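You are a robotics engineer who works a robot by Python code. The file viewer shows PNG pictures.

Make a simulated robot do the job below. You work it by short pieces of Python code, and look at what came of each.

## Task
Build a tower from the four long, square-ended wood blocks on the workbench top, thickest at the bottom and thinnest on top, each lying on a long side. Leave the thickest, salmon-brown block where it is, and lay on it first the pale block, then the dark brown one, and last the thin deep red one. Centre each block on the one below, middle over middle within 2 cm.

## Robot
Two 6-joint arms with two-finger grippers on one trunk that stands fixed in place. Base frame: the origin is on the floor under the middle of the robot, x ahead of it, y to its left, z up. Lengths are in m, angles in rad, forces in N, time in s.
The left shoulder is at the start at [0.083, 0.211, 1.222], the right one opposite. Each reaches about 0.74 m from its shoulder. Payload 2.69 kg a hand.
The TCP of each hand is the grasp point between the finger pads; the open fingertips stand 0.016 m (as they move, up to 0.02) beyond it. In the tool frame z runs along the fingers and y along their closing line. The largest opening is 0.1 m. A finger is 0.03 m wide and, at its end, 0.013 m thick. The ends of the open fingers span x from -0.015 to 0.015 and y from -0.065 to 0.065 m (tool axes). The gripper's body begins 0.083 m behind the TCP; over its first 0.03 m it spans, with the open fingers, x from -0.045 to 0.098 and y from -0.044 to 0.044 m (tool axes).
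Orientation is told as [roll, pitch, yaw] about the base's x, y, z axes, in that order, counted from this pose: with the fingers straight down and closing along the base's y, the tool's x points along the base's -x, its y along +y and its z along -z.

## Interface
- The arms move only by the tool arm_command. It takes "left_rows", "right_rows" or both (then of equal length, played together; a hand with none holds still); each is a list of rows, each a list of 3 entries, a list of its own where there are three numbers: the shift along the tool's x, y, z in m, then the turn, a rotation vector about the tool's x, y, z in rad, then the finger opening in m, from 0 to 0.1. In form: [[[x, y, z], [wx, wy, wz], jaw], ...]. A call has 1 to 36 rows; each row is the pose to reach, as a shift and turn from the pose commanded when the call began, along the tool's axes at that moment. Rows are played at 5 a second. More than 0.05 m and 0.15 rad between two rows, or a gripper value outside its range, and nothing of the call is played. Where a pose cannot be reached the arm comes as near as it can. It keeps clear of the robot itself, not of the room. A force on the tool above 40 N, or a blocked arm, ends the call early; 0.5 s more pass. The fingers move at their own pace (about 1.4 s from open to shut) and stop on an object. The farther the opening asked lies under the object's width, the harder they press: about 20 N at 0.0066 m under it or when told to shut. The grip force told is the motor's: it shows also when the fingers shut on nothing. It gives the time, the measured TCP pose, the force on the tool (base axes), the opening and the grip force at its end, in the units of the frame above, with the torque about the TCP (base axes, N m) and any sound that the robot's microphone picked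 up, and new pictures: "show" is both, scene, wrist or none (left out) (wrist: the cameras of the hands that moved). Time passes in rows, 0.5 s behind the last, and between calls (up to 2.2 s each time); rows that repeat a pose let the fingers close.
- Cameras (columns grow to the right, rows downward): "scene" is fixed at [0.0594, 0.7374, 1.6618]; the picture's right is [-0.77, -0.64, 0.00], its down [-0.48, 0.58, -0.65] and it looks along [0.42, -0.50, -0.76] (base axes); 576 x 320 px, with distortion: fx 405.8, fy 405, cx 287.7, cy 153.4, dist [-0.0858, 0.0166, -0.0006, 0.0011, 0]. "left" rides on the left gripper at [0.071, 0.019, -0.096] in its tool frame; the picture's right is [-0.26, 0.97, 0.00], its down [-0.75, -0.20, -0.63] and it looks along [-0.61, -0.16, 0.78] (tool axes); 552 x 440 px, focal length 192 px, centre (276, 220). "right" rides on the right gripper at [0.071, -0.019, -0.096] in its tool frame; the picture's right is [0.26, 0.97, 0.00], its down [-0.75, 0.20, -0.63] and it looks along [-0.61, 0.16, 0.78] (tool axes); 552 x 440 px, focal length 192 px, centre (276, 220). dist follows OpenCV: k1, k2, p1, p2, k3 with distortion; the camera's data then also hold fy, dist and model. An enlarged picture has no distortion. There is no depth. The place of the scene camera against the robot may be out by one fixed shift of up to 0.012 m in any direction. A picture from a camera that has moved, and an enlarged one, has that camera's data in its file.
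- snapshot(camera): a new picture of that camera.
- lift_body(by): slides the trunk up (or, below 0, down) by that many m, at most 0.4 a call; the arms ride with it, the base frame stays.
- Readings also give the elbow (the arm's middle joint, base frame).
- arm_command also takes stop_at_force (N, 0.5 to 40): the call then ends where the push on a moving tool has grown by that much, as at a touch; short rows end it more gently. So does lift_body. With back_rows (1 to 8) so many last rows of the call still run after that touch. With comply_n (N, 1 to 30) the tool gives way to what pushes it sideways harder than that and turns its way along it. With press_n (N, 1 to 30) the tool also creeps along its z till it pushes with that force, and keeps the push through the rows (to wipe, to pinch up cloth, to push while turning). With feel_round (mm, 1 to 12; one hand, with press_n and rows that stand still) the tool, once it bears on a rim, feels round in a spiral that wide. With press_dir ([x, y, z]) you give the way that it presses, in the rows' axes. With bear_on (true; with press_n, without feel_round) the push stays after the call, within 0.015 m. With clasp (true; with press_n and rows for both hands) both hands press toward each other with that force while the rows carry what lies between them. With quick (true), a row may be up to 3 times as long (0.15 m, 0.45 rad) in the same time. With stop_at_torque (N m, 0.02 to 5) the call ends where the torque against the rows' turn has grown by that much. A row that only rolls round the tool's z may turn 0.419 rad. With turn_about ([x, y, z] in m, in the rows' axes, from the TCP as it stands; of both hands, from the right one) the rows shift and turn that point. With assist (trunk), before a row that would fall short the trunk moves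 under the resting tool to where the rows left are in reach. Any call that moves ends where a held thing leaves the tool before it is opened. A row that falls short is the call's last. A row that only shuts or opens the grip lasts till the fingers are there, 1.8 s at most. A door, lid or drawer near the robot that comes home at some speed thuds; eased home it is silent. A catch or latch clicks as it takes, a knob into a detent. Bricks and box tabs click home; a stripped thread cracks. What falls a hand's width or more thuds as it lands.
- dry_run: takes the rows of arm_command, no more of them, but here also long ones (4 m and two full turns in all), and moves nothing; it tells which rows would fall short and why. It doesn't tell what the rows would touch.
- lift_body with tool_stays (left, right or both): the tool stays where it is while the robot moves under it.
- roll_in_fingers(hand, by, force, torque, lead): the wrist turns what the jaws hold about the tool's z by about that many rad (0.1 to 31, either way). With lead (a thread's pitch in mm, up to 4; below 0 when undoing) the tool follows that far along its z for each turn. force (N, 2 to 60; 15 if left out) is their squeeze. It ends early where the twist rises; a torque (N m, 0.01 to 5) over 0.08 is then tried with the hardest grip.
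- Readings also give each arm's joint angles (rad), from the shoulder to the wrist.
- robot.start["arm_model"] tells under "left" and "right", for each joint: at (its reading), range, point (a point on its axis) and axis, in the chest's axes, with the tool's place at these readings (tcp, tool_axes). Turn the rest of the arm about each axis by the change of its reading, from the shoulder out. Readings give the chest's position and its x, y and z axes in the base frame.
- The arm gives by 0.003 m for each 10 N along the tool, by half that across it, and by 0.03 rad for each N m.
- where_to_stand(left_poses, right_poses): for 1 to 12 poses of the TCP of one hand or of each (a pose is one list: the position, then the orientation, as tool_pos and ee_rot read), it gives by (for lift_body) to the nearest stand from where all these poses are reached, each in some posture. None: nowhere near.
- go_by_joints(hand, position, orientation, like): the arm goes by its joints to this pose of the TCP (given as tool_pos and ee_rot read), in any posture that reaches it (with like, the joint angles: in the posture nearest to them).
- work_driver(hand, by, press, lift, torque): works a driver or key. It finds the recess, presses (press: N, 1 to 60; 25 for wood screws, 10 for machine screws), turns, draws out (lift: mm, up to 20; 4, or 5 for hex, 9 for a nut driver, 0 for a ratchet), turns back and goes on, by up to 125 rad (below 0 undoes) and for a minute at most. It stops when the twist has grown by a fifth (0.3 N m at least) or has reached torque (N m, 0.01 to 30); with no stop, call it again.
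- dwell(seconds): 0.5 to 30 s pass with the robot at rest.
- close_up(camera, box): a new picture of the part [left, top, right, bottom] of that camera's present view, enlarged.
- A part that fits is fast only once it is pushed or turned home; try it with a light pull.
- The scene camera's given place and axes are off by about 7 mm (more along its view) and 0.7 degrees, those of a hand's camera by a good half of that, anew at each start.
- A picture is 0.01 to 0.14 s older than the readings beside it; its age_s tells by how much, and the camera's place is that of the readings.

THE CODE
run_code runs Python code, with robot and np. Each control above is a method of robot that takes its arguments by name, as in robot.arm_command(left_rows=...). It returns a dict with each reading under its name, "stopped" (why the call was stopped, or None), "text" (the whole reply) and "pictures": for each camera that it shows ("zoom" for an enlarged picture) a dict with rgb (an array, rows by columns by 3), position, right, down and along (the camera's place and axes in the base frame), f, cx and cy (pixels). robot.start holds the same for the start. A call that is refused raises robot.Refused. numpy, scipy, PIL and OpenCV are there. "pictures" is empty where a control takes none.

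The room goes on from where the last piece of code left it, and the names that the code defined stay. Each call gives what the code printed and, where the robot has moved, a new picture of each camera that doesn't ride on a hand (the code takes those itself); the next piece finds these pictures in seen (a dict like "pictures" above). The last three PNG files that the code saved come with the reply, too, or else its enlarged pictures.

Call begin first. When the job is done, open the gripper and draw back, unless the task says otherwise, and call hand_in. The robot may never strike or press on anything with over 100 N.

Request:
begin()

```text
The code runs in /workdir/runs/start0.
t: 0.0
left_tool_pos: [0.1753, 0.27, 1.2955]
left_ee_rot: [-0.001, 0.001, 0.0]
left_contact_force: [-0.8, -0.2, -0.1]
left_ft_torque: [0.01, -0.01, 0.01]
left_grip_width: 0.0999
left_grip_force: 0.1
left_joint angles: [0.74, 2.327, 0.0, 2.04, -0.56, 1.888, -2.559]
left_elbow: [0.0175, 0.4231, 1.4046]
right_tool_pos: [0.5217, 0.0691, 1.1473]
right_ee_rot: [0.001, 0.0, 0.0]
right_contact_force: [0.0, 0.7, 0.1]
right_ft_torque: [0.0, -0.04, -0.02]
right_grip_width: 0.1002
right_grip_force: 0.0
right_joint angles: [1.789, -0.054, 0.0, 0.297, -2.758, 1.939, -2.627]
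right_elbow: [0.3446, -0.0862, 1.2901]
trunk travel left (down, up): [-0.775, 0.165]
chest position: [0.001, -0.0005, 1.2165]
chest axes: [[1.0, 0.0, -0.0001], [0.0, 1.0, -0.0002], [0.0001, 0.0002, 1.0]]
at 0 s; pictures: scene
```

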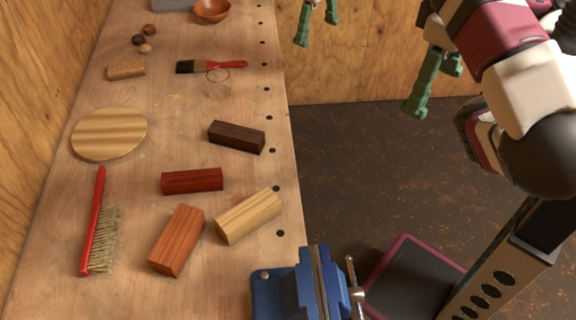

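```python
import numpy as np, cv2
from PIL import Image
print(robot.start.keys())
print(robot.start['text'])
for k,v in robot.start['pictures'].items():
    print(k,{a:b for a,b in v.items() if a!='rgb'})
z=robot.close_up(camera='scene',box=[130,100,310,290])
print(z['text'])
Image.fromarray(z['pictures']['zoom']['rgb']).save('z.png')
for c in ['left','right']:
    s=robot.snapshot(camera=c)
    print({a:b for a,b in s['pictures'][c].items() if a!='rgb'})
    Image.fromarray(s['pictures'][c]['rgb']).save(c+'.png')
print(robot.start['arm_model'])
```

```text
dict_keys(['stopped', 'text', 't', 'left_tool_pos', 'left_ee_rot', 'left_contact_force', 'left_ft_torque', 'left_grip_width', 'left_grip_force', 'left_joint angles', 'left_elbow', 'right_tool_pos', 'right_ee_rot', 'right_contact_force', 'right_ft_torque', 'right_grip_width', 'right_grip_force', 'right_joint angles', 'right_elbow', 'trunk travel left (down, up)', 'chest position', 'chest axes', 'pictures', 'arm_model'])
t: 0.0
left_tool_pos: [0.1753, 0.27, 1.2955]
left_ee_rot: [-0.001, 0.001, 0.0]
left_contact_force: [-0.8, -0.2, -0.1]
left_ft_torque: [0.01, -0.01, 0.01]
left_grip_width: 0.0999
left_grip_force: 0.1
left_joint angles: [0.74, 2.327, 0.0, 2.04, -0.56, 1.888, -2.559]
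left_elbow: [0.0175, 0.4231, 1.4046]
right_tool_pos: [0.5217, 0.0691, 1.1473]
right_ee_rot: [0.001, 0.0, 0.0]
right_contact_force: [0.0, 0.7, 0.1]
right_ft_torque: [0.0, -0.04, -0.02]
right_grip_width: 0.1002
right_grip_force: 0.0
right_joint angles: [1.789, -0.054, 0.0, 0.297, -2.758, 1.939, -2.627]
right_elbow: [0.3446, -0.0862, 1.2901]
trunk travel left (down, up): [-0.775, 0.165]
chest position: [0.001, -0.0005, 1.2165]
chest axes: [[1.0, 0.0, -0.0001], [0.0, 1.0, -0.0002], [0.0001, 0.0002, 1.0]]
scene {'position': array([0.0594, 0.7374, 1.6618]), 'right': array([-0.77 , -0.638,  0.   ]), 'down': array([-0.4842,  0.5843, -0.6513]), 'along': array([ 0.4155, -0.5015, -0.7589]), 'f': 405.8, 'cx': 287.7, 'cy': 153.4, 'fy': 405.0, 'dist': array([-0.0858,  0.0166, -0.0006,  0.0011,  0.    ]), 'model': 'radial', 'age_s': 0.12}
right {'position': array([0.4506, 0.0513, 1.2441]), 'right': array([-2.591e-01,  9.659e-01,  3.000e-04]), 'down': array([0.7505, 0.2012, 0.6295]), 'along': array([ 0.6078,  0.1634, -0.777 ]), 'f': 192.0, 'cx': 276.0, 'cy': 220.0, 'age_s': 0.103}
left {'position': array([0.1042, 0.2908, 1.3919]), 'right': array([0.2571, 0.9664, 0.0028]), 'down': array([ 0.7492, -0.2011,  0.6311]), 'along': array([ 0.6103, -0.1602, -0.7758]), 'f': 192.0, 'cx': 276.0, 'cy': 220.0, 'age_s': 0.101}
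1.64 times; it has an f, cx and cy of its own
{'position': array([0.1042, 0.2908, 1.3919]), 'right': array([0.2571, 0.9664, 0.0028]), 'down': array([ 0.7492, -0.2011,  0.6311]), 'along': array([ 0.6103, -0.1602, -0.7758]), 'f': 192.0, 'cx': 276.0, 'cy': 220.0, 'age_s': 0.101}
{'position': array([0.4506, 0.0513, 1.2441]), 'right': array([-2.591e-01,  9.659e-01,  3.000e-04]), 'down': array([0.7505, 0.2012, 0.6295]), 'along': array([ 0.6078,  0.1634, -0.777 ]), 'f': 192.0, 'cx': 276.0, 'cy': 220.0, 'age_s': 0.103}
{'left': {'at': [0.73932, 2.32565, 0.0, 2.04081, -0.5599, 1.88914, -2.55865], 'range': [[-1.15192, 2.96706], [-0.40143, 2.56563], [0.0, 0.0], [0.03491, 2.51327], [-2.86234, 2.86234], [-2.00713, 2.00713], [-3.00197, 3.00197]], 'point': [[0.0699, 0.1478, 0.0001], [0.0826, 0.2106, 0.0048], [0.0571, 0.2763, 0.0545], [0.0178, 0.4243, 0.1882], [0.0795, 0.4012, 0.2339], [0.175, 0.27, 0.284], [0.175, 0.27, 0.229]], 'axis': [[0.0, -0.9553, -0.2957], [0.7389, -0.1992, 0.6437], [0.0, 0.0, 0.0], [0.6053, 0.616, -0.5041], [-0.7928, 0.5228, -0.3131], [0.5505, 0.8349, 0.0002], [-0.0002, -0.0002, 1.0]], 'slides': [False, False, False, False, False, False, False], 'tcp': [0.1751, 0.27, 0.079], 'tool_axes': [[-1.0, 0.0, -0.0002], [0.0, 1.0, 0.0002], [0.0002, 0.0002, -1.0]]}, 'right': {'at': [1.78931, -0.05498, 0.0, 0.29636, -2.75814, 1.93871, -2.62724], 'range': [[-1.15192, 2.96706], [-0.40143, 2.56563], [0.0, 0.0], [0.03491, 2.51327], [-2.86234, 2.86234], [-2.00713, 2.00713], [-3.00197, 3.00197]], 'point': [[0.0699, -0.1482, 0.0], [0.0884, -0.2056, 0.0221], [0.1674, -0.1718, 0.03], [0.3457, -0.0849, 0.0742], [0.4199, -0.0548, 0.0775], [0.5219, 0.0682, 0.1351], [0.5219, 0.0683, 0.0801]], 'axis': [[0.0, -0.9554, 0.2954], [0.2169, -0.2883, -0.9326], [0.0, 0.0, 0.0], [0.3392, -0.8736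, 0.349], [0.8121, 0.4592, 0.3601], [-0.4922, 0.8705, 0.0], [0.0004, 0.0002, -1.0]], 'slides': [False, False, False, False, False, False, False], 'tcp': [0.522, 0.0683, -0.0699], 'tool_axes': [[-1.0, -0.0003, -0.0004], [-0.0003, 1.0, 0.0002], [0.0004, 0.0002, -1.0]]}}
at 0 s; pictures: z.png, left.png, right.png
```

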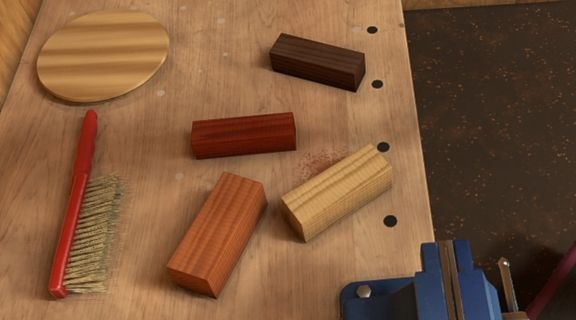

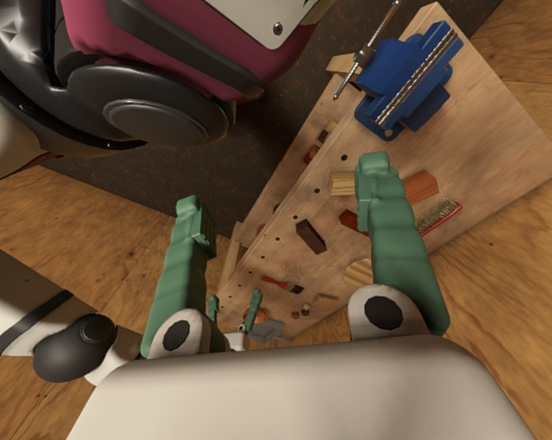

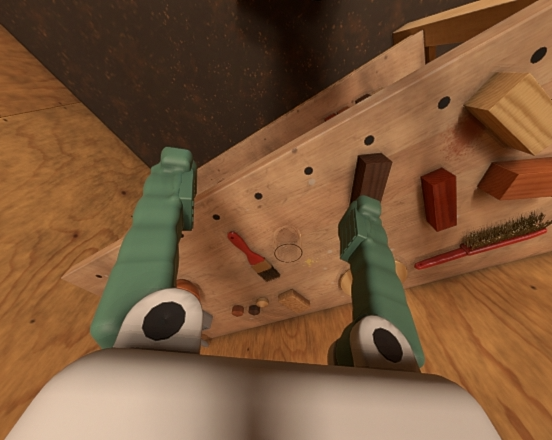

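```python
from scipy.spatial.transform import Rotation as Rot
def ray(p,u,v):
    fx=p['f']; fy=p.get('fy',fx)
    if 'dist' in p and p['dist'] is not None:
        K=np.array([[fx,0,p['cx']],[0,fy,p['cy']],[0,0,1.]])
        x,y=cv2.undistortPoints(np.array([[[u,v]]],float),K,np.array(p['dist'],float))[0,0]
    else:
        x=(u-p['cx'])/fx; y=(v-p['cy'])/fy
    d=np.array(p['along'])+x*np.array(p['right'])+y*np.array(p['down'])
    return np.array(p['position']),d/np.linalg.norm(d)
def onz(p,u,v,z):
    o,d=ray(p,u,v); return o+d*(z-o[2])/d[2]
def tri(*obs):
    A=np.zeros((3,3));b=np.zeros(3);rs=[]
    for p,u,v in obs:
        o,d=ray(p,u,v);M=np.eye(3)-np.outer(d,d);A+=M;b+=M@o;rs.append((o,M))
    X=np.linalg.solve(A,b)
    return X,[float(np.linalg.norm(M@(X-o))) for o,M in rs]
def proj(p,X):
    X=np.atleast_2d(X)-np.array(p['position'])
    c=np.stack([X@p['right'],X@p['down'],X@p['along']],1)
    x=c[:,0]/c[:,2];y=c[:,1]/c[:,2]
    if 'dist' in p and p['dist'] is not None:
        k1,k2,p1,p2,k3=p['dist'];r2=x*x+y*y;f=1+k1*r2+k2*r2*r2+k3*r2**3
        x,y=x*f+2*p1*x*y+p2*(r2+2*x*x),y*f+p1*(r2+2*y*y)+2*p2*x*y
    return np.stack([p['cx']+p['f']*x,p['cy']+p.get('fy',p['f'])*y],1)
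S=robot.start['pictures']['scene'];R0=robot.start['pictures']['right'];L0=robot.start['pictures']['left']
for a,b,c in [((280,233),(539,55),(344,157)),((276,188),(444,103),(329,176)),((272,150),(369,140),(316,191)),((269,117),(308,171),(305,205))]:
    print(tri((S,*a),(R0,*b)),tri((S,*a),(R0,*b),(L0,*c)))
zs=[]
for i,box in enumerate([[140,175,300,285],[150,110,290,200]]):
    z=robot.close_up(camera='scene',box=box)['pictures']['zoom'];zs.append(z)
    print({a:b for a,b in z.items() if a!='rgb'},z['rgb'].shape)
    Image.fromarray(z['rgb']).resize((1152,640),Image.LANCZOS).save(f'z{i}.png')
```

```text
(array([0.34775478, 0.40945729, 0.8871773 ]), [0.003983781304576807, 0.003983781304576988]) (array([0.34456756, 0.41391045, 0.88550491]), [0.00754002036122846, 0.003876055791258863, 0.007173108008178155])
(array([0.4311203 , 0.32517204, 0.88863779]), [0.004410382858488142, 0.00441038285848816]) (array([0.41727281, 0.34825091, 0.87811747]), [0.02933083886047575, 0.016419344297117305, 0.038573397697968914])
(array([0.51439571, 0.24190088, 0.8880023 ]), [0.006039355869168632, 0.006039355869168462]) (array([0.49268376, 0.28023094, 0.86723009]), [0.049101997636599316, 0.03427254006606287, 0.07335630577832881])
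(array([0.5990552 , 0.1575763 , 0.88731588]), [0.006254273665130413, 0.006254273665130477]) (array([0.56542279, 0.20927762, 0.86998031]), [0.05869258890719196, 0.059687997358969715, 0.10893105729818449])
{'position': array([0.0594, 0.7374, 1.6618]), 'right': array([-0.77 , -0.638,  0.   ]), 'down': array([-0.4842,  0.5843, -0.6513]), 'along': array([ 0.4155, -0.5015, -0.7589]), 'f': 1147.6, 'cx': 484.1, 'cy': -61.3, 'age_s': 0.12} (320, 576, 3)
{'position': array([0.0594, 0.7374, 1.6618]), 'right': array([-0.77 , -0.638,  0.   ]), 'down': array([-0.4842,  0.5843, -0.6513]), 'along': array([ 0.4155, -0.5015, -0.7589]), 'f': 1423.0, 'cx': 528.3, 'cy': 154.1, 'age_s': 0.12} (320, 576, 3)
at 0 s; pictures: z0.png, z1.png
```

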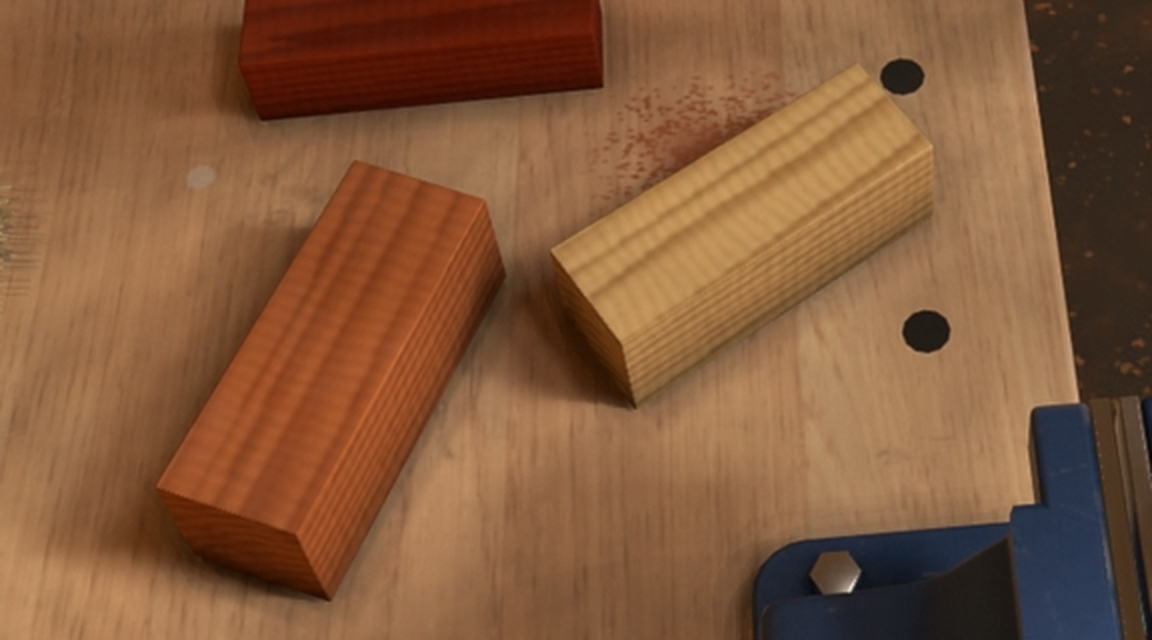

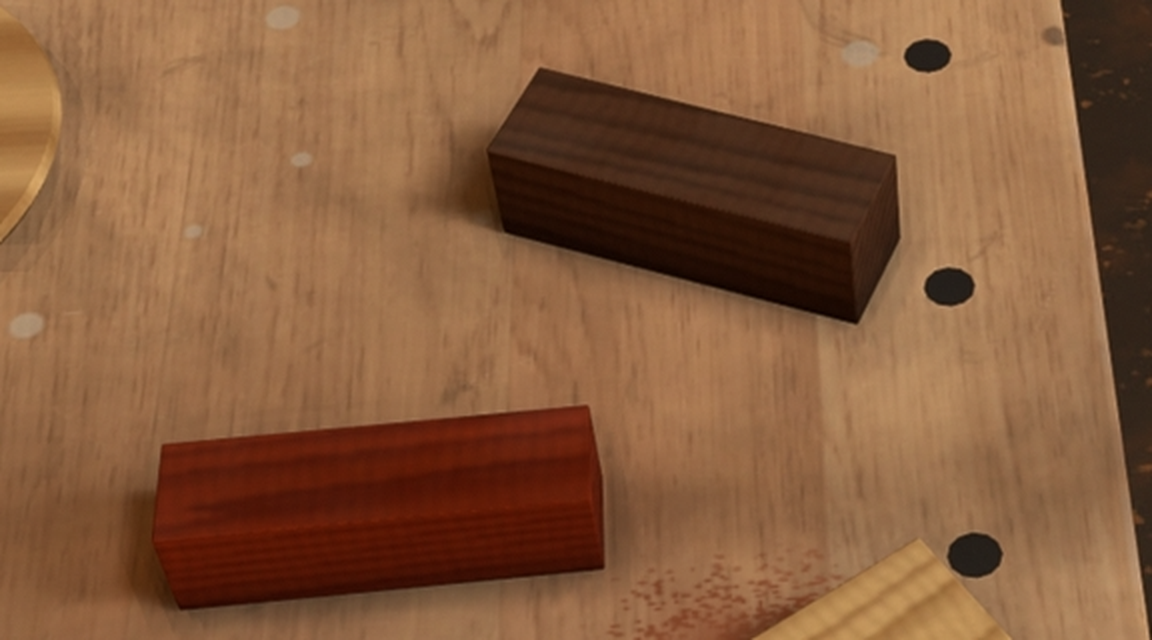

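```python
from scipy.optimize import least_squares
def up(pts,s=2): return [((u+.5)/s-.5,(v+.5)/s-.5) for u,v in pts]
ZT=0.888
data={'salmon':(zs[0],up([(357,160),(485,199),(297,535),(157,487)]),up([(505,273),(330,600)]),[1,2]),
'pale':(zs[0],up([(858,63),(933,147),(622,342),(551,251)]),up([(933,212),(636,407)]),[1,2]),
'dark':(zs[1],up([(541,68),(896,155),(850,240),(488,152)]),up([(899,237),(857,323),(504,232)]),[1,2,3]),
'red':(zs[1],up([(162,445),(589,405),(601,497),(154,541)]),up([(604,568),(179,609)]),[2,3])}
def corners(x,y,yaw,L,W,z0):
    a=np.array([np.cos(yaw),np.sin(yaw),0]);b=np.array([-a[1],a[0],0]);c=np.array([x,y,z0])
    bot=np.array([c+s*L/2*a+t*W/2*b for s,t in [(1,1),(1,-1),(-1,-1),(-1,1)]])
    return bot+[0,0,W],bot
blocks={}
for n,(p,top,bot,idx) in data.items():
    T=np.array([onz(p,u,v,ZT+.05) for u,v in top]);c=T.mean(0)
    best=None
    for yaw in np.arange(0,6.28,.785):
        def res(q):
            t,b=corners(*q,ZT);
            out=[]
            pt=proj(p,t);pb=proj(p,b)
            for i,uv in enumerate(top):
                j=np.argmin(np.linalg.norm(pt-uv,axis=1));out+=list(pt[j]-uv)
                if i in idx: out+=list(pb[j]-bot[idx.index(i)])
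            return out
        r=least_squares(res,[c[0],c[1],yaw,.14,.05])
        if best is None or r.cost<best.cost:best=r
    q=best.x;q[2]=(q[2]+np.pi/2)%np.pi-np.pi/2;blocks[n]=q
    print(n,q.round(4),np.degrees(q[2]).round(1),best.cost, np.linalg.norm(q[:2]-[.083,.211]))
print('vise',onz(S,313,246,ZT+.12),onz(S,252,275,ZT+.01),onz(S,300,248,ZT+.12))
print('glass',onz(S,218,92,ZT))
```

```text
salmon [ 0.4922  0.5697 -1.2046  0.1387  0.0529] -69.0 0.35961927068703775 0.5441706113371805
pale [0.4212 0.4312 1.3475 0.1381 0.0478] 77.2 1.1784763953909594 0.4035391837928568
dark [0.606  0.2814 0.3717 0.1379 0.0435] 21.3 1.467450127874129 0.5276725615828338
red [0.5878 0.446  0.8152 0.1398 0.0385] 46.7 10.492545590907419 0.5567976561374977
vise [0.24363343 0.44441745 1.008     ] [0.32874754 0.52354458 0.898     ] [0.2590299  0.46226539 1.008     ]
glass [0.78915362 0.17398809 0.888     ]
at 0 s; pictures: none, as the robot has not moved
```

```python
AM=robot.start['arm_model']
R_0=np.diag([-1.,1,-1])
def Rof(rpy): return Rot.from_euler('xyz',rpy).as_matrix()@R_0
def rpyof(R): return Rot.from_matrix(R@R_0.T).as_euler('xyz')
def fk(h,q,chest=np.array([0.001,-0.0005,1.2165])):
    m=AM[h];R=np.eye(3);t=np.zeros(3);pts=[]
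    for i in range(7):
        ax=np.array(m['axis'][i]);p=np.array(m['point'][i]);pts.append(R@p+t+chest)
        if np.linalg.norm(ax)<.5: continue
        Ri=Rot.from_rotvec(ax/np.linalg.norm(ax)*(q[i]-m['at'][i])).as_matrix()
        t=t+R@(p-Ri@p);R=R@Ri
    return R@np.array(m['tcp'])+t+chest,R@np.array(m['tool_axes']).T,np.array(pts)
def ik(h,P,R,q0,cz=1.2165):
    rg=np.array(AM[h]['range']);ii=[0,1,3,4,5,6];ch=np.array([0.001,-0.0005,cz])
    def f(x):
        q=np.zeros(7);q[ii]=x;p,r,_=fk(h,q,ch)
        return np.r_[p-P,0.2*Rot.from_matrix(r@R.T).as_rotvec()]
    r=least_squares(f,np.clip(np.array(q0)[ii],rg[ii,0]+1e-3,rg[ii,1]-1e-3),bounds=(rg[ii,0],rg[ii,1]))
    q=np.zeros(7);q[ii]=r.x
    return q,np.linalg.norm(r.fun)
def G(yaw,pitch=0): return Rof([0,np.radians(pitch),np.radians(yaw)])
print(G(0,-20)[:,2])
qL=np.array(robot.start['left_joint angles'])
q0,e=ik('left',np.array([.42,.43,1.1]),G(30),qL);print(q0.round(2),e,fk('left',q0)[2][3])
for cz in [1.2165,1.15,1.28]:
  print('cz',cz)
  for n,z,yaws in [('pale',.915,[77,-103]),('dark',.912,[21]),('red',.91,[47]),('salmon',.967,[111,-69]),('salmon',1.055,[111,-69])]:
    for yw in yaws:
      out=[]
      for pt in ([0,-10,-20,-30] if yw>0 else [0,10,20,30]):
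        qq=q0.copy()
        best=None
        for j7 in [-2,0,2]:
            qq[6]=j7
            q,e=ik('left',np.r_[blocks[n][:2],z],G(yw,pt),qq,cz)
            if best is None or e<best[1]-1e-4:best=(q,e)
        out.append(f"{pt}: e{best[1]*1000:.0f} {best[0][[0,1,3,4,5,6]].round(1)}")
      print(n,z,yw,' | '.join(out))
```

```text
[ 0.34202014  0.         -0.93969262]
[ 0.59  1.31  0.    1.43 -1.84  2.01 -2.57] 0.020986014354205735 [0.18965402 0.47631229 1.18526962]
cz 1.2165
pale 0.915 77 0: e0 [ 0.4  1.   1.3 -2.2  1.8 -1.9] | -10: e0 [ 0.4  1.   1.5 -2.4  1.8 -1.8] | -20: e0 [ 0.3  0.9  1.6 -2.6  1.9 -1.8] | -30: e0 [ 0.3  0.8  1.8 -2.8  1.9 -1.8]
pale 0.915 -103 0: e0 [ 0.4  1.   1.3 -2.2  1.8  1.2] | 10: e0 [ 0.4  1.   1.5 -2.4  1.8  1.3] | 20: e0 [ 0.3  0.9  1.6 -2.6  1.9  1.4] | 30: e0 [ 0.3  0.8  1.8 -2.8  1.9  1.4]
dark 0.912 21 0: e5 [ 1.2  0.5  0.1 -2.8  1.4 -3. ] | -10: e0 [ 1.   0.5  0.8 -2.8  1.6 -2.9] | -20: e0 [ 0.8  0.5  1.1 -2.8  1.6 -2.8] | -30: e8 [ 0.7  0.5  1.3 -2.9  1.5 -2.7]
red 0.91 47 0: e27 [ 1.1  0.7  0.1 -2.7  1.3 -2.9] | -10: e4 [ 1.1  0.7  0.1 -2.7  1.2 -2.8] | -20: e0 [ 0.8  0.7  0.7 -2.8  1.4 -2.6] | -30: e0 [ 0.7  0.7  1.  -2.9  1.4 -2.5]
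salmon 0.967 111 0: e13 [ 1.1  1.   0.1 -2.6  1.5 -2. ] | -10: e5 [ 1.1  1.   0.1 -2.8  1.5 -1.9] | -20: e5 [ 1.   1.   0.5 -2.9  1.6 -1.8] | -30: e24 [ 0.8  1.   0.8 -2.9  1.7 -1.7]
salmon 0.967 -69 0: e13 [ 1.1  1.   0.1 -2.6  1.5  1.1] | 10: e5 [ 1.1  1.   0.1 -2.8  1.5  1.2] | 20: e5 [ 1.   1.   0.5 -2.9  1.6  1.3] | 30: e24 [ 0.8  1.   0.8 -2.9  1.7  1.4]
salmon 1.055 111 0: e11 [ 1.3  1.1  0.1 -2.7  1.6 -2. ] | -10: e3 [ 1.3  1.1  0.2 -2.9  1.7 -2. ] | -20: e8 [ 1.   1.   0.6 -2.9  1.8 -1.8] | -30: e25 [ 0.9  1.   0.9 -2.9  1.9 -1.8]
salmon 1.055 -69 0: e11 [ 1.3  1.1  0.1 -2.7  1.6  1.1] | 10: e3 [ 1.3  1.1  0.2 -2.9  1.7  1.2] | 20: e8 [ 1.   1.   0.6 -2.9  1.8  1.3] | 30: e25 [ 0.9  1.   0.9 -2.9  1.9  1.4]
cz 1.15
pale 0.915 77 0: e0 [ 0.5  1.1  1.4 -2.1  1.9 -1.8] | -10: e0 [ 0.4  1.1  1.5 -2.2  2.  -1.8] | -20: e2 [ 0.4  1.   1.7 -2.4  2.  -1.7] | -30: e12 [ 0.4  1.   1.8 -2.6  2.  -1.7]
pale 0.915 -103 0: e0 [ 0.5  1.1  1.4 -2.1  1.9  1.3] | 10: e0 [ 0.4  1.1  1.5 -2.2  2.   1.4] | 20: e2 [ 0.4  1.   1.7 -2.4  2.   1.4] | 30: e12 [ 0.4  1.   1.8 -2.6  2.   1.4]
dark 0.912 21 0: e0 [ 1.3  0.5  0.3 -2.8  1.7 -3. ] | -10: e0 [ 1.   0.5  0.9 -2.8  1.8 -2.8] | -20: e0 [ 0.9  0.5  1.2 -2.8  1.7 -2.8] | -30: e0 [ 0.8  0.5  1.4 -2.9  1.7 -2.7]
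red 0.91 47 0: e20 [ 1.2  0.8  0.1 -2.7  1.5 -2.9] | -10: e0 [ 1.1  0.8  0.4 -2.7  1.5 -2.8] | -20: e0 [ 0.9  0.8  0.8 -2.7  1.6 -2.6] | -30: e0 [ 0.8  0.8  1.1 -2.8  1.5 -2.5]
salmon 0.967 111 0: e11 [ 1.2  1.1  0.1 -2.7  1.6 -2. ] | -10: e2 [ 1.2  1.   0.1 -2.9  1.6 -2. ] | -20: e6 [ 1.   1.   0.6 -2.9  1.8 -1.8] | -30: e23 [ 0.9  1.   0.9 -2.9  1.9 -1.7]
salmon 0.967 -69 0: e11 [ 1.2  1.1  0.1 -2.7  1.6  1.1] | 10: e2 [ 1.2  1.   0.1 -2.9  1.6  1.2] | 20: e6 [ 1.   1.   0.6 -2.9  1.8  1.3] | 30: e23 [ 0.9  1.   0.9 -2.9  1.9  1.4]
salmon 1.055 111 0: e16 [ 1.4  1.2  0.1 -2.8  1.7 -2. ] | -10: e10 [ 1.3  1.1  0.4 -2.9  1.9 -2. ] | -20: e17 [ 1.1  1.1  0.7 -2.9  2.  -1.9] | -30: e32 [ 1.   1.1  0.9 -2.9  2.  -1.8]
salmon 1.055 -69 0: e16 [ 1.4  1.2  0.1 -2.8  1.7  1.1] | 10: e11 [ 1.3  1.1  0.4 -2.9  1.9  1.2] | 20: e17 [ 1.1  1.1  0.7 -2.9  2.   1.3] | 30: e32 [ 1.   1.1  0.9 -2.9  2.   1.3]
cz 1.28
pale 0.915 77 0: e0 [ 0.3  0.9  1.2 -2.3  1.7 -2. ] | -10: e0 [ 0.3  0.8  1.4 -2.5  1.7 -1.9] | -20: e0 [ 0.3  0.8  1.5 -2.7  1.7 -1.8] | -30: e10 [ 0.2  0.7  1.6 -2.9  1.7 -1.8]
pale 0.915 -103 0: e0 [ 0.3  0.9  1.2 -2.3  1.7  1.2] | 10: e0 [ 0.3  0.8  1.4 -2.5  1.7  1.3] | 20: e0 [ 0.3  0.8  1.5 -2.7  1.7  1.3] | 30: e10 [ 0.2  0.7  1.6 -2.9  1.7  1.4]
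dark 0.912 21 0: e17 [ 1.1  0.4  0.1 -2.8  1.2 -3. ] | -10: e0 [ 1.   0.4  0.5 -2.8  1.3 -2.9] | -20: e2 [ 0.8  0.4  0.9 -2.9  1.3 -2.8] | -30: e14 [ 0.6  0.4  1.1 -2.9  1.2 -2.8]
red 0.91 47 0: e39 [ 1.   0.7  0.1 -2.6  1.2 -2.9] | -10: e18 [ 1.   0.7  0.1 -2.7  1.1 -2.8] | -20: e0 [ 0.9  0.6  0.4 -2.8  1.1 -2.7] | -30: e6 [ 0.7  0.6  0.8 -2.9  1.1 -2.5]
salmon 0.967 111 0: e20 [ 1.   1.   0.1 -2.5  1.3 -2. ] | -10: e13 [ 1.   0.9  0.1 -2.7  1.3 -1.9] | -20: e9 [ 0.9  0.9  0.3 -2.9  1.4 -1.8] | -30: e5 [ 1.   0.6  0.2 -0.1 -1.3  1.7]
salmon 0.967 -69 0: e20 [ 1.   1.   0.1 -2.5  1.3  1.1] | 10: e13 [ 1.   0.9  0.1 -2.7  1.3  1.2] | 20: e9 [ 0.9  0.9  0.3 -2.9  1.4  1.4] | 30: e29 [ 0.7  0.9  0.7 -2.9  1.5  1.5]
salmon 1.055 111 0: e11 [ 1.1  1.1  0.1 -2.6  1.5 -2. ] | -10: e3 [ 1.2  1.   0.1 -2.8  1.5 -1.9] | -20: e4 [ 1.   1.   0.5 -2.9  1.7 -1.8] | -30: e23 [ 0.8  1.   0.8 -2.9  1.8 -1.7]
salmon 1.055 -69 0: e12 [ 1.1  1.1  0.1 -2.6  1.5  1.1] | 10: e3 [ 1.2  1.   0.1 -2.8  1.5  1.2] | 20: e4 [ 1.   1.   0.5 -2.9  1.7  1.3] | 30: e23 [ 0.8  1.   0.8 -2.9  1.8  1.4]
at 0 s; pictures: none, as the robot has not moved
```

```python
qF=np.array([1.0,1.0,0,0.6,0.2,-1.6,1.3])
for cz in [1.2165,1.18,1.25]:
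  print('cz',cz)
  for n,z,yw in [('pale',.915,77),('pale',1.05,77),('dark',.912,21),('dark',1.1,21),('red',.91,47),('red',1.1,47),('salmon',.967,111),('salmon',1.055,111),('salmon',1.13,111)]:
      out=[]
      for pt in [-15,-20,-25,-30]:
        q,e=ik('left',np.r_[blocks[n][:2],z],G(yw,pt),qF,cz)
        out.append(f"{pt}: e{e*1000:.0f} {q[[0,1,3,4,5,6]].round(2)}")
      print(n,z,yw,' | '.join(out))
def pose(P,R): return [float(x) for x in np.r_[P,rpyof(R)]]
for pt in [-15,-20,-25,-30]:
    r=robot.where_to_stand(left_poses=[pose(np.r_[blocks['salmon'][:2],z],G(111,pt)) for z in [.967,1.055,1.1]])
    print(pt,r['text'])
```

```text
cz 1.2165
pale 0.915 77 -15: e12 [ 0.29  0.62  1.84  0.41 -2.01  1.48] | -20: e11 [ 0.29  0.53  1.84  0.2  -2.01  1.4 ] | -25: e6 [ 0.3   0.45  1.83  0.01 -2.01  1.33] | -30: e0 [ 0.3   0.39  1.82 -0.14 -2.    1.28]
pale 1.05 77 -15: e115 [ 1.44  0.68  0.03  0.15 -1.85  0.97] | -20: e123 [ 1.15  0.62  0.6   0.11 -2.01  1.08] | -25: e45 [ 0.28  1.19  2.23  1.03 -2.01  1.9 ] | -30: e73 [ 0.39  0.4   1.97 -0.35 -2.01  1.12]
dark 0.912 21 -15: e0 [ 0.86  0.21  1.06  0.12 -1.66  0.49] | -20: e0 [ 0.79  0.19  1.17  0.06 -1.62  0.5 ] | -25: e0 [ 0.73  0.16  1.25 -0.01 -1.57  0.5 ] | -30: e0 [ 0.67  0.13  1.32 -0.08 -1.51  0.5 ]
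dark 1.1 21 -15: e18 [ 1.22  0.34  1.03  0.24 -2.01  0.5 ] | -20: e16 [ 1.13  0.32  1.23  0.19 -2.01  0.51] | -25: e11 [ 1.06  0.3   1.38  0.13 -2.01  0.51] | -30: e2 [ 1.    0.28  1.5   0.07 -2.01  0.5 ]
red 0.91 47 -15: e0 [ 0.92  0.51  0.7   0.26 -1.47  0.69] | -20: e0 [ 0.83  0.49  0.88  0.19 -1.48  0.74] | -25: e0 [ 0.76  0.46  0.99  0.12 -1.46  0.78] | -30: e0 [ 0.7   0.44  1.08  0.03 -1.42  0.81]
red 1.1 47 -15: e0 [ 1.19  0.64  0.87  0.3  -1.93  0.66] | -20: e0 [ 1.11  0.63  1.04  0.27 -1.94  0.7 ] | -25: e0 [ 1.04  0.62  1.17  0.22 -1.93  0.72] | -30: e0 [ 0.98  0.6   1.27  0.16 -1.91  0.73]
salmon 0.967 111 -15: e0 [ 1.05  0.76  0.4   0.24 -1.61  1.5 ] | -20: e0 [ 1.    0.73  0.5   0.16 -1.64  1.55] | -25: e0 [ 0.98  0.69  0.53  0.06 -1.65  1.57] | -30: e0 [ 0.97  0.66  0.53 -0.04 -1.64  1.6 ]
salmon 1.055 111 -15: e0 [ 1.15  0.83  0.52  0.22 -1.83  1.47] | -20: e0 [ 1.11  0.8   0.6   0.14 -1.85  1.49] | -25: e0 [ 1.08  0.76  0.64  0.05 -1.86  1.5 ] | -30: e0 [ 1.06  0.73  0.66 -0.04 -1.86  1.51]
salmon 1.13 111 -15: e3 [ 1.44  0.86  0.24  0.07 -1.79  1.38] | -20: e0 [ 1.42  0.82  0.25 -0.01 -1.79  1.39] | -25: e0 [ 1.31  0.8   0.46 -0.05 -1.89  1.41] | -30: e0 [ 1.26  0.77  0.54 -0.12 -1.91  1.42]
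cz 1.18
pale 0.915 77 -15: e24 [ 0.27  0.79  1.96  0.66 -2.01  1.61] | -20: e29 [ 0.26  0.7   1.96  0.44 -2.01  1.52] | -25: e28 [ 0.29  0.51  1.91  0.07 -2.01  1.35] | -30: e20 [ 0.31  0.41  1.88 -0.16 -2.01  1.25]
pale 1.05 77 -15: e113 [ 1.53  0.7   0.03  0.12 -1.92  0.95] | -20: e121 [ 1.52  0.67  0.03  0.05 -1.9   0.99] | -25: e129 [ 1.37  0.62  0.33 -0.01 -2.01  1.05] | -30: e91 [ 0.46  0.37  1.97 -0.49 -2.01  1.03]
dark 0.912 21 -15: e0 [ 0.89  0.23  1.13  0.15 -1.77  0.5 ] | -20: e0 [ 0.83  0.21  1.24  0.08 -1.74  0.5 ] | -25: e0 [ 0.77  0.18  1.33  0.01 -1.69  0.5 ] | -30: e0 [ 0.72  0.15  1.4  -0.06 -1.63  0.49]
dark 1.1 21 -15: e23 [ 1.38  0.36  0.84  0.24 -2.01  0.47] | -20: e25 [ 1.26  0.35  1.07  0.2  -2.01  0.49] | -25: e22 [ 1.16  0.33  1.29  0.14 -2.01  0.5 ] | -30: e15 [ 1.09  0.3   1.44  0.08 -2.01  0.5 ]
red 0.91 47 -15: e0 [ 0.93  0.54  0.82  0.28 -1.6   0.7 ] | -20: e0 [ 0.85  0.52  0.97  0.22 -1.6   0.74] | -25: e0 [ 0.78  0.49  1.08  0.14 -1.58  0.77] | -30: e0 [ 0.73  0.47  1.17  0.06 -1.54  0.79]
red 1.1 47 -15: e0 [ 1.3   0.66  0.78  0.27 -1.95  0.63] | -20: e0 [ 1.21  0.65  0.98  0.25 -1.98  0.67] | -25: e0 [ 1.13  0.64  1.12  0.22 -1.98  0.69] | -30: e0 [ 1.07  0.63  1.24  0.16 -1.96  0.7 ]
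salmon 0.967 111 -15: e0 [ 1.05  0.79  0.53  0.25 -1.74  1.5 ] | -20: e0 [ 1.02  0.76  0.59  0.16 -1.76  1.53] | -25: e0 [ 1.    0.72  0.62  0.07 -1.76  1.55] | -30: e0 [ 0.99  0.69  0.62 -0.03 -1.75  1.56]
salmon 1.055 111 -15: e0 [ 1.29  0.84  0.39  0.15 -1.82  1.42] | -20: e0 [ 1.21  0.82  0.53  0.09 -1.88  1.45] | -25: e0 [ 1.17  0.78  0.59  0.02 -1.9   1.46] | -30: e0 [ 1.14  0.75  0.63 -0.07 -1.9   1.46]
salmon 1.13 111 -15: e9 [ 1.52  0.87  0.22  0.02 -1.83  1.36] | -20: e5 [ 1.52  0.84  0.2  -0.07 -1.8   1.37] | -25: e2 [ 1.52  0.81  0.18 -0.15 -1.78  1.38] | -30: e0 [ 1.44  0.78  0.32 -0.2  -1.84  1.38]
cz 1.25
pale 0.915 77 -15: e0 [ 0.29  0.53  1.75  0.3  -1.97  1.42] | -20: e0 [ 0.28  0.47  1.75  0.13 -1.96  1.37] | -25: e0 [ 0.27  0.4   1.75 -0.02 -1.92  1.33] | -30: e0 [ 0.26  0.34  1.73 -0.18 -1.88  1.29]
pale 1.05 77 -15: e31 [ 0.3   1.08  2.1   1.05 -2.01  1.84] | -20: e38 [ 0.27  1.07  2.15  0.95 -2.01  1.82] | -25: e45 [ 0.24  1.04  2.18  0.85 -2.01  1.79] | -30: e56 [ 0.35  0.42  1.96 -0.25 -2.01  1.19]
dark 0.912 21 -15: e0 [ 0.84  0.19  0.96  0.11 -1.54  0.49] | -20: e0 [ 0.76  0.17  1.07  0.04 -1.5   0.5 ] | -25: e0 [ 0.7   0.14  1.16 -0.03 -1.45  0.5 ] | -30: e0 [ 0.64  0.11  1.23 -0.1  -1.39  0.51]
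dark 1.1 21 -15: e8 [ 1.11  0.32  1.16  0.23 -2.01  0.51] | -20: e4 [ 1.04  0.3   1.31  0.17 -2.01  0.52] | -25: e0 [ 0.98  0.27  1.43  0.11 -1.99  0.51] | -30: e0 [ 0.93  0.25  1.51  0.04 -1.95  0.5 ]
red 0.91 47 -15: e0 [ 0.96  0.48  0.5   0.24 -1.3   0.67] | -20: e0 [ 0.83  0.46  0.74  0.17 -1.35  0.73] | -25: e0 [ 0.75  0.43  0.88  0.09 -1.34  0.78] | -30: e0 [ 0.69  0.41  0.97  0.01 -1.3   0.82]
red 1.1 47 -15: e0 [ 1.11  0.63  0.91  0.31 -1.88  0.68] | -20: e0 [ 1.03  0.61  1.07  0.27 -1.89  0.72] | -25: e0 [ 0.97  0.6   1.19  0.21 -1.87  0.74] | -30: e0 [ 0.91  0.58  1.29  0.15 -1.85  0.75]
salmon 0.967 111 -15: e3 [ 1.05  0.73  0.27  0.22 -1.46  1.5 ] | -20: e1 [ 1.06  0.69  0.24  0.12 -1.44  1.54] | -25: e0 [ 1.04  0.66  0.27  0.03 -1.45  1.59] | -30: e0 [ 1.01  0.62  0.3  -0.07 -1.46  1.63]
salmon 1.055 111 -15: e0 [ 1.08  0.81  0.54  0.24 -1.78  1.5 ] | -20: e0 [ 1.04  0.77  0.61  0.16 -1.8   1.52] | -25: e0 [ 1.02  0.74  0.64  0.07 -1.8   1.53] | -30: e0 [ 1.01  0.7   0.65 -0.03 -1.8   1.55]
salmon 1.13 111 -15: e0 [ 1.32  0.84  0.35  0.13 -1.81  1.41] | -20: e0 [ 1.23  0.82  0.51  0.09 -1.88  1.44] | -25: e0 [ 1.19  0.79  0.58  0.01 -1.9   1.45] | -30: e0 [ 1.16  0.76  0.62 -0.08 -1.9   1.46]
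-15 by: None
-20 by: None
-25 by: None
-30 by: None
at 0 s; pictures: scene
```

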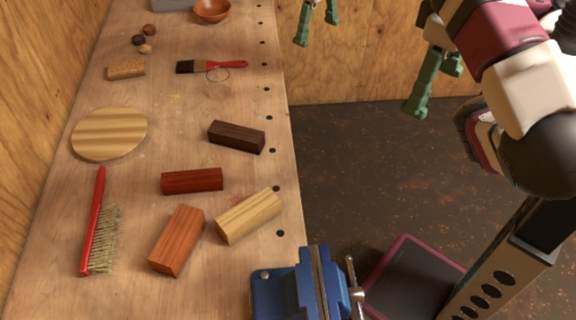

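```python
for yw,pts in [(111,[-10,-20,-30]),(-69,[20]),(100,[-10,-20]),(90,[-10,-20]),(45,[0,-10,-20]),(21,[-10,-20])]:
  for pt in pts:
    out=[]
    for z in [.967,1.055]:
        r=robot.where_to_stand(left_poses=[pose(np.r_[blocks['salmon'][:2],z],G(yw,pt))])
        out.append(r['text'])
    print(yw,pt,out, np.round(pose(np.r_[blocks['salmon'][:2],z],G(yw,pt)),2))
```

```text
111 -10 ['by: None', 'by: None'] [ 0.49  0.57  1.06  0.   -0.17  1.94]
111 -20 ['by: None', 'by: None'] [ 0.49  0.57  1.06  0.   -0.35  1.94]
111 -30 ['by: None', 'by: None'] [ 0.49  0.57  1.06  0.   -0.52  1.94]
-69 20 ['by: None', 'by: None'] [ 0.49  0.57  1.06  0.    0.35 -1.2 ]
100 -10 ['by: None', 'by: None'] [ 0.49  0.57  1.06  0.   -0.17  1.75]
100 -20 ['by: None', 'by: None'] [ 0.49  0.57  1.06  0.   -0.35  1.75]
90 -10 ['by: None', 'by: None'] [ 0.49  0.57  1.06  0.   -0.17  1.57]
90 -20 ['by: 0.0', 'by: 0.0'] [ 0.49  0.57  1.06  0.   -0.35  1.57]
45 0 ['by: None', 'by: None'] [0.49 0.57 1.06 0.   0.   0.79]
45 -10 ['by: 0.0', 'by: 0.0'] [ 0.49  0.57  1.06  0.   -0.17  0.79]
45 -20 ['by: 0.0', 'by: 0.0'] [ 0.49  0.57  1.06 -0.   -0.35  0.79]
21 -10 ['by: None', 'by: None'] [ 0.49  0.57  1.06  0.   -0.17  0.37]
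21 -20 ['by: 0.0', 'by: 0.0'] [ 0.49  0.57  1.06  0.   -0.35  0.37]
at 0 s; pictures: scene
```

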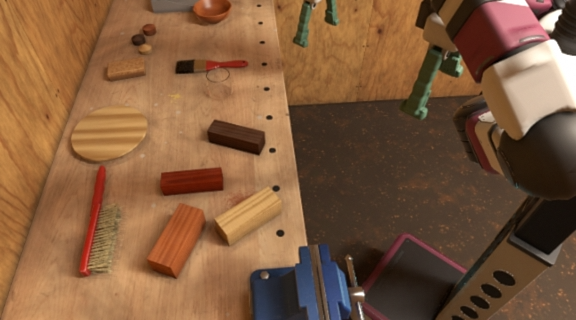

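```python
for yw,pt in [(111,-20),(100,-20),(90,-10),(90,-20),(45,0),(45,-10),(21,-10),(21,-20)]:
    o=[]
    for z in [.967,1.055]:
      for qq in [qF,np.array([1,1,0,.6,-2.7,1.6,-2])]:
        q,e=ik('left',np.r_[blocks['salmon'][:2],z],G(yw,pt),qq);o.append(f"e{e*1000:.0f} {q[[0,1,3,4,5,6]].round(2)}")
    print(yw,pt,' | '.join(o))
st=robot.start
def cur(h,s=None):
    s=s or st
    return np.array(s[h+'_tool_pos']),Rof(s[h+'_ee_rot'])
def rel(P0,R0_,P,R,jaw):
    return [list(map(float,R0_.T@(P-P0))),list(map(float,Rot.from_matrix(R0_.T@R).as_rotvec())),float(jaw)]
P0,Rc=cur('left')
for yw,pt in [(111,-20),(100,-20),(90,-20)]:
  r=robot.dry_run(left_rows=[rel(P0,Rc,np.array([.35,.42,1.2]),G(45,-20),.1),rel(P0,Rc,np.r_[blocks['salmon'][:2],1.05],G(yw,pt),.1)])
  print(r['text'])
```

```text
111 -20 e0 [ 1.    0.73  0.5   0.16 -1.64  1.55] | e5 [ 0.96  0.95  0.47 -2.86  1.61 -1.8 ] | e0 [ 1.11  0.8   0.6   0.14 -1.85  1.49] | e8 [ 1.04  1.04  0.62 -2.86  1.83 -1.84]
100 -20 e0 [ 0.86  0.75  0.77  0.23 -1.72  1.41] | e0 [ 0.89  0.97  0.59 -2.81  1.62 -1.95] | e0 [ 0.99  0.82  0.83  0.22 -1.91  1.36] | e0 [ 1.02  1.05  0.66 -2.84  1.82 -2.  ]
90 -10 e0 [ 0.9   0.82  0.69  0.43 -1.7   1.19] | e0 [ 0.97  1.01  0.35 -2.66  1.53 -2.24] | e0 [ 1.04  0.89  0.73  0.42 -1.89  1.16] | e0 [ 1.1   1.09  0.44 -2.72  1.74 -2.26]
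90 -20 e0 [ 0.78  0.77  0.92  0.29 -1.73  1.28] | e0 [ 0.8   0.99  0.71 -2.73  1.61 -2.08] | e0 [ 0.91  0.85  0.98  0.3  -1.93  1.23] | e0 [ 0.94  1.07  0.77 -2.74  1.81 -2.13]
45 0 e8 [ 1.07  0.86  0.34  0.51 -1.6   0.26] | e21 [ 0.9   1.05  0.4  -2.49  1.58 -3.  ] | e7 [ 1.25  0.92  0.33  0.44 -1.77  0.24] | e21 [ 1.05  1.13  0.45 -2.54  1.78 -3.  ]
45 -10 e0 [ 0.74  0.89  0.94  0.64 -1.7   0.5 ] | e0 [ 0.8   1.06  0.54 -2.43  1.52 -2.99] | e0 [ 0.89  0.98  0.98  0.66 -1.9   0.5 ] | e0 [ 0.95  1.15  0.59 -2.47  1.72 -2.99]
21 -10 e0 [ 0.73  0.93  0.94  0.74 -1.68  0.07] | e47 [ 0.52  1.13  1.   -2.25  1.51 -3.  ] | e0 [ 0.88  1.01  0.98  0.76 -1.87  0.08] | e46 [ 0.65  1.24  1.03 -2.19  1.68 -3.  ]
21 -20 e0 [ 0.49  1.    1.27  0.85 -1.54  0.24] | e31 [ 0.42  1.16  1.08 -2.18  1.35 -3.  ] | e0 [ 0.62  1.12  1.32  0.94 -1.72  0.28] | e30 [ 0.54  1.29  1.1  -2.1   1.52 -3.  ]
left hand would fall short: row 1, 2 (row 1: joint 5 at its end (1 is at the shoulder); short by 0.113 m and 0.384 rad; another posture of the arm reaches the last pose; with assist the robot looks for a place from which the rows are in reach)
left hand would fall short: row 1, 2 (row 1: joint 5 at its end (1 is at the shoulder); short by 0.113 m and 0.384 rad; another posture of the arm reaches the last pose; with assist the robot looks for a place from which the rows are in reach)
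left hand would fall short: row 1, 2 (row 1: joint 5 at its end (1 is at the shoulder); short by 0.113 m and 0.384 rad; another posture of the arm reaches the last pose; with assist the robot looks for a place from which the rows are in reach)
at 0 s; pictures: scene
```

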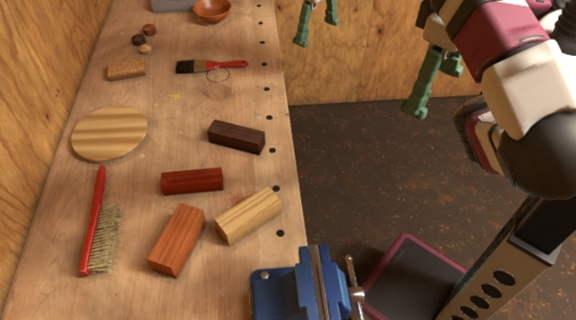

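```python
def rows_to(P0,R0_,way,jaw,step=0.03,rstep=0.1):
    rows=[];Pa,Ra=P0,R0_
    for w in way:
        P,R=w[0],w[1];j=w[2] if len(w)>2 else jaw
        rv=Rot.from_matrix(Ra.T@R).as_rotvec()
        n=max(1,int(np.ceil(max(np.linalg.norm(P-Pa)/step,np.linalg.norm(rv)/rstep))))
        for i in range(1,n+1):
            s=i/n;rows.append(rel(P0,R0_,Pa+(P-Pa)*s,Ra@Rot.from_rotvec(rv*s).as_matrix(),j))
        Pa,Ra=P,R
    return rows
P0,Rc=cur('right')
rows=rows_to(P0,Rc,[(np.array([.54,-.16,1.12]),G(0))],.1)
d=robot.dry_run(right_rows=rows);print(d['text'])
if 'short' not in d['text'] or 'no row' in d['text'].lower():
    st=robot.arm_command(right_rows=rows);print(st['text'])
for cz in [1.2165,1.28,1.33]:
  for P in [(.5,.42,1.12),(.52,.45,1.1)]:
    q,e=ik('left',np.array(P),G(60,-25),qF,cz);print(cz,P,q.round(2),round(e,4))
qq,e=ik('left',np.array((.52,.45,1.12)),G(60,-25),qF,1.28)
for s in np.linspace(0,1,11):
    p,r,pts=fk('left',qL+(qq-qL)*s,np.array([0,0,1.28]));print(p.round(2),pts[3].round(2),pts[5].round(2))
```

```text
right hand would fall short: row 1, 2, 3, 4, 5, 6, 7, 8 (row 1: joint 5 at its end (1 is at the shoulder); short by 0.017 m and 0.0 rad; no clear posture reaches the last pose from here; it does with the tool turned by [0.367, -0.367, 0.0] rad about the base axes; with assist the robot looks for a place from which the rows are in reach)
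1.2165 (0.5, 0.42, 1.12) [ 0.6   1.04  0.    1.98  0.89 -2.01  1.4 ] 0.0589
1.2165 (0.52, 0.45, 1.1) [ 0.82  0.71  0.    1.51  0.29 -2.01  0.99] 0.0386
1.28 (0.5, 0.42, 1.12) [ 0.61  0.65  0.    1.77  0.3  -2.01  1.1 ] 0.043
1.28 (0.52, 0.45, 1.1) [ 0.71  0.63  0.    1.54  0.22 -2.01  1.02] 0.0118
1.33 (0.5, 0.42, 1.12) [ 0.59  0.53  0.    1.69  0.13 -2.01  1.05] 0.019
1.33 (0.52, 0.45, 1.1) [ 0.64  0.57  0.    1.52  0.17 -1.94  1.02] 0.0
[0.18 0.27 1.36] [0.02 0.42 1.47] [0.17 0.27 1.56]
[0.24 0.21 1.39] [0.05 0.45 1.44] [0.19 0.3  1.56]
[0.3  0.18 1.45] [0.08 0.47 1.41] [0.21 0.34 1.56]
[0.34 0.19 1.54] [0.11 0.48 1.38] [0.24 0.37 1.55]
[0.39 0.25 1.61] [0.14 0.49 1.34] [0.27 0.39 1.53]
[0.44 0.34 1.63] [0.18 0.48 1.31] [0.3  0.41 1.5 ]
[0.5  0.44 1.59] [0.2  0.47 1.27] [0.34 0.43 1.47]
[0.55 0.52 1.49] [0.23 0.45 1.23] [0.38 0.43 1.43]
[0.58 0.55 1.36] [0.25 0.43 1.2 ] [0.41 0.43 1.38]
[0.57 0.52 1.22] [0.27 0.4  1.17] [0.45 0.41 1.34]
[0.53 0.46 1.11] [0.29 0.36 1.14] [0.48 0.38 1.29]
at 0 s; pictures: scene
```

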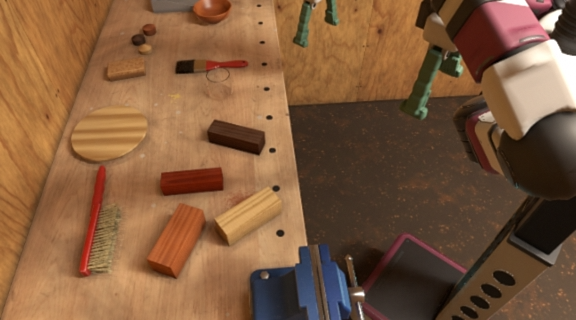

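```python
st=robot.lift_body(by=0.08);print(st['text'])
qR=np.array(st['right_joint angles']);ch=np.array(st['chest position'])
q2=qR.copy();q2[1]+=0.5;q2[3]+=0.2;q2[0]-=0.1
for s in np.linspace(0,1,4):
    p,r,pts=fk('right',qR+(q2-qR)*s,ch);print(p.round(3),rpyof(r).round(2),pts[3].round(2),pts[5].round(2))
try:
    st=robot.go_by_joints(hand='right',position=[float(x) for x in p],orientation=[float(x) for x in rpyof(r)],like=[float(x) for x in q2]);print(st['text'])
except robot.Refused as e: print(e)
```

```text
t: 1.6
left_tool_pos: [0.1759, 0.2715, 1.3749]
left_ee_rot: [-0.003, 0.001, 0.0]
left_contact_force: [-0.3, 0.2, -0.2]
left_ft_torque: [-0.01, 0.01, 0.01]
left_grip_width: 0.0999
left_grip_force: 0.1
left_joint angles: [0.74, 2.323, 0.0, 2.044, -0.56, 1.887, -2.555]
left_elbow: [0.0176, 0.4259, 1.4849]
right_tool_pos: [0.5224, 0.0686, 1.2263]
right_ee_rot: [0.001, 0.0, 0.0]
right_contact_force: [0.3, -0.1, 0.3]
right_ft_torque: [0.01, 0.01, 0.02]
right_grip_width: 0.1002
right_grip_force: 0.0
right_joint angles: [1.785, -0.056, 0.0, 0.302, -2.759, 1.941, -2.627]
right_elbow: [0.3457, -0.0834, 1.3701]
trunk travel left (down, up): [-0.855, 0.085]
chest position: [0.0006, -0.0008, 1.2964]
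chest axes: [[1.0, 0.0, -0.0005], [0.0, 1.0, -0.0003], [0.0005, 0.0003, 1.0]]
[0.522 0.068 1.226] [0. 0. 0.] [ 0.35 -0.09  1.37] [0.52 0.07 1.43]
[5.690e-01 1.000e-03 1.255e+00] [ 0.06 -0.07 -0.14] [ 0.36 -0.13  1.38] [ 0.55 -0.01  1.46]
[ 0.602 -0.076  1.282] [ 0.11 -0.14 -0.3 ] [ 0.37 -0.18  1.38] [ 0.57 -0.09  1.48]
[ 0.622 -0.159  1.307] [ 0.15 -0.21 -0.45] [ 0.37 -0.23  1.39] [ 0.57 -0.17  1.51]
t: 3.1
left_tool_pos: [0.1764, 0.2704, 1.3747]
left_ee_rot: [-0.001, 0.001, 0.0]
left_contact_force: [0.2, -0.1, -0.6]
left_ft_torque: [-0.03, 0.02, -0.02]
left_grip_width: 0.0999
left_grip_force: 0.0
left_joint angles: [0.738, 2.325, 0.0, 2.042, -0.56, 1.888, -2.557]
left_elbow: [0.0176, 0.4259, 1.4849]
right_tool_pos: [0.6226, -0.1584, 1.3065]
right_ee_rot: [0.156, -0.213, -0.453]
right_contact_force: [0.8, -0.2, -0.6]
right_ft_torque: [-0.03, -0.03, 0.0]
right_grip_width: 0.1002
right_grip_force: 0.0
right_joint angles: [1.679, 0.447, 0.0, 0.51, -2.756, 1.939, -2.627]
right_elbow: [0.368, -0.2322, 1.3871]
trunk travel left (down, up): [-0.855, 0.085]
chest position: [0.0002, -0.0008, 1.2964]
chest axes: [[1.0, -0.0003, -0.0002], [0.0003, 1.0, -0.0003], [0.0002, 0.0003, 1.0]]
at 3 s; pictures: scene
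```

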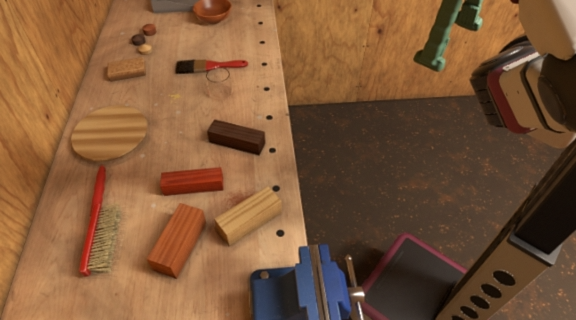

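```python
print('back edge',onz(S,55,150,ZT),onz(S,10,285,ZT),'front',onz(S,290,120,ZT))
def goq(q,h='left'):
    global st
    p,r,_=fk(h,q,np.array(st['chest position']))
    st=robot.go_by_joints(hand=h,position=[float(x) for x in p],orientation=[float(x) for x in rpyof(r)],like=[float(x) for x in q])
    brief(h)
def brief(h='left'):
    print('t',st['t'],st['stopped'],'P',st[h+'_tool_pos'],'rot',np.degrees(st[h+'_ee_rot']).round(1),'F',st[h+'_contact_force'],'T',st[h+'_ft_torque'],'w',st[h+'_grip_width'],st[h+'_grip_force'],'q',st[h+'_joint angles'],'cz',st['chest position'][2])
qa=np.array(st['left_joint angles'])
qb,e=ik('left',np.array((.52,.47,1.10)),G(65,-30),qF,1.2964);print(qb.round(2),e)
for s in [0.3,0.6]:
    try: goq(qa+(qb-qa)*s)
    except robot.Refused as ex: print(ex);break
```

```text
back edge [0.95781195 0.60460079 0.888     ] [0.69369611 0.86237455 0.888     ] front [0.55439324 0.13022418 0.888     ]
[ 0.68  0.6   0.    1.51  0.1  -1.97  1.05] 2.127848667279487e-14
t 7.6 None P [0.3525, 0.1906, 1.5453] rot [-86.1  38.   33.1] F [0.7, -0.3, 0.6] T [-0.01, -0.01, -0.05] w 0.0999 0.0 q [0.688, 2.318, 0.0, 1.887, -2.817, -0.717, 1.389] cz 1.2952
it found no way there; nothing moved
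at 8 s; pictures: scene
```

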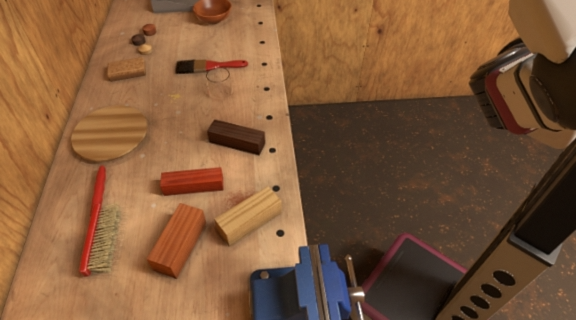

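```python
qa=np.array(st['left_joint angles']);ch=np.array(st['chest position'])
for s in np.linspace(0,1,11):
    q=qa+(qb-qa)*s
    p,r,pts=fk('left',q,ch);print(round(s,1),q.round(2),p.round(2),r[:,2].round(2),pts[3].round(2),pts[5].round(2))
```

```text
0.0 [ 0.69  2.32  0.    1.89 -2.82 -0.72  1.39] [0.35 0.19 1.54] [ 0.51 -0.86 -0.05] [0.02 0.43 1.48] [0.25 0.37 1.56]
0.1 [ 0.69  2.15  0.    1.85 -2.53 -0.84  1.36] [0.32 0.18 1.57] [ 0.23 -0.95  0.19] [0.05 0.45 1.46] [0.27 0.37 1.53]
0.2 [ 0.69  1.97  0.    1.81 -2.23 -0.97  1.32] [0.28 0.2  1.61] [-0.04 -0.87  0.49] [0.08 0.47 1.42] [0.28 0.37 1.51]
0.3 [ 0.69  1.8   0.    1.77 -1.94 -1.09  1.29] [0.25 0.25 1.65] [-0.24 -0.6   0.76] [0.12 0.48 1.39] [0.3  0.38 1.49]
0.4 [ 0.69  1.63  0.    1.74 -1.65 -1.22  1.25] [0.25 0.34 1.66] [-0.34 -0.19  0.92] [0.15 0.49 1.35] [0.32 0.38 1.47]
0.5 [ 0.69  1.46  0.    1.7  -1.36 -1.34  1.22] [0.27 0.45 1.64] [-0.31  0.29  0.91] [0.18 0.48 1.31] [0.33 0.39 1.46]
0.6 [ 0.69  1.29  0.    1.66 -1.07 -1.47  1.19] [0.32 0.54 1.58] [-0.18  0.7   0.69] [0.2  0.47 1.27] [0.35 0.4  1.44]
0.7 [ 0.68  1.11  0.    1.62 -0.78 -1.59  1.15] [0.38 0.6  1.48] [-0.    0.95  0.32] [0.23 0.45 1.23] [0.38 0.41 1.41]
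0.8 [ 0.68  0.94  0.    1.58 -0.49 -1.72  1.12] [0.44 0.61 1.35] [ 0.16  0.98 -0.13] [0.25 0.42 1.2 ] [0.41 0.41 1.37]
0.9 [ 0.68  0.77  0.    1.55 -0.2  -1.84  1.09] [0.5  0.56 1.21] [ 0.25  0.79 -0.56] [0.27 0.39 1.16] [0.44 0.4  1.33]
1.0 [ 0.68  0.6   0.    1.51  0.1  -1.97  1.05] [0.52 0.47 1.1 ] [ 0.21  0.45 -0.87] [0.28 0.35 1.14] [0.48 0.38 1.28]
at 8 s; pictures: none, as the robot has not moved
```

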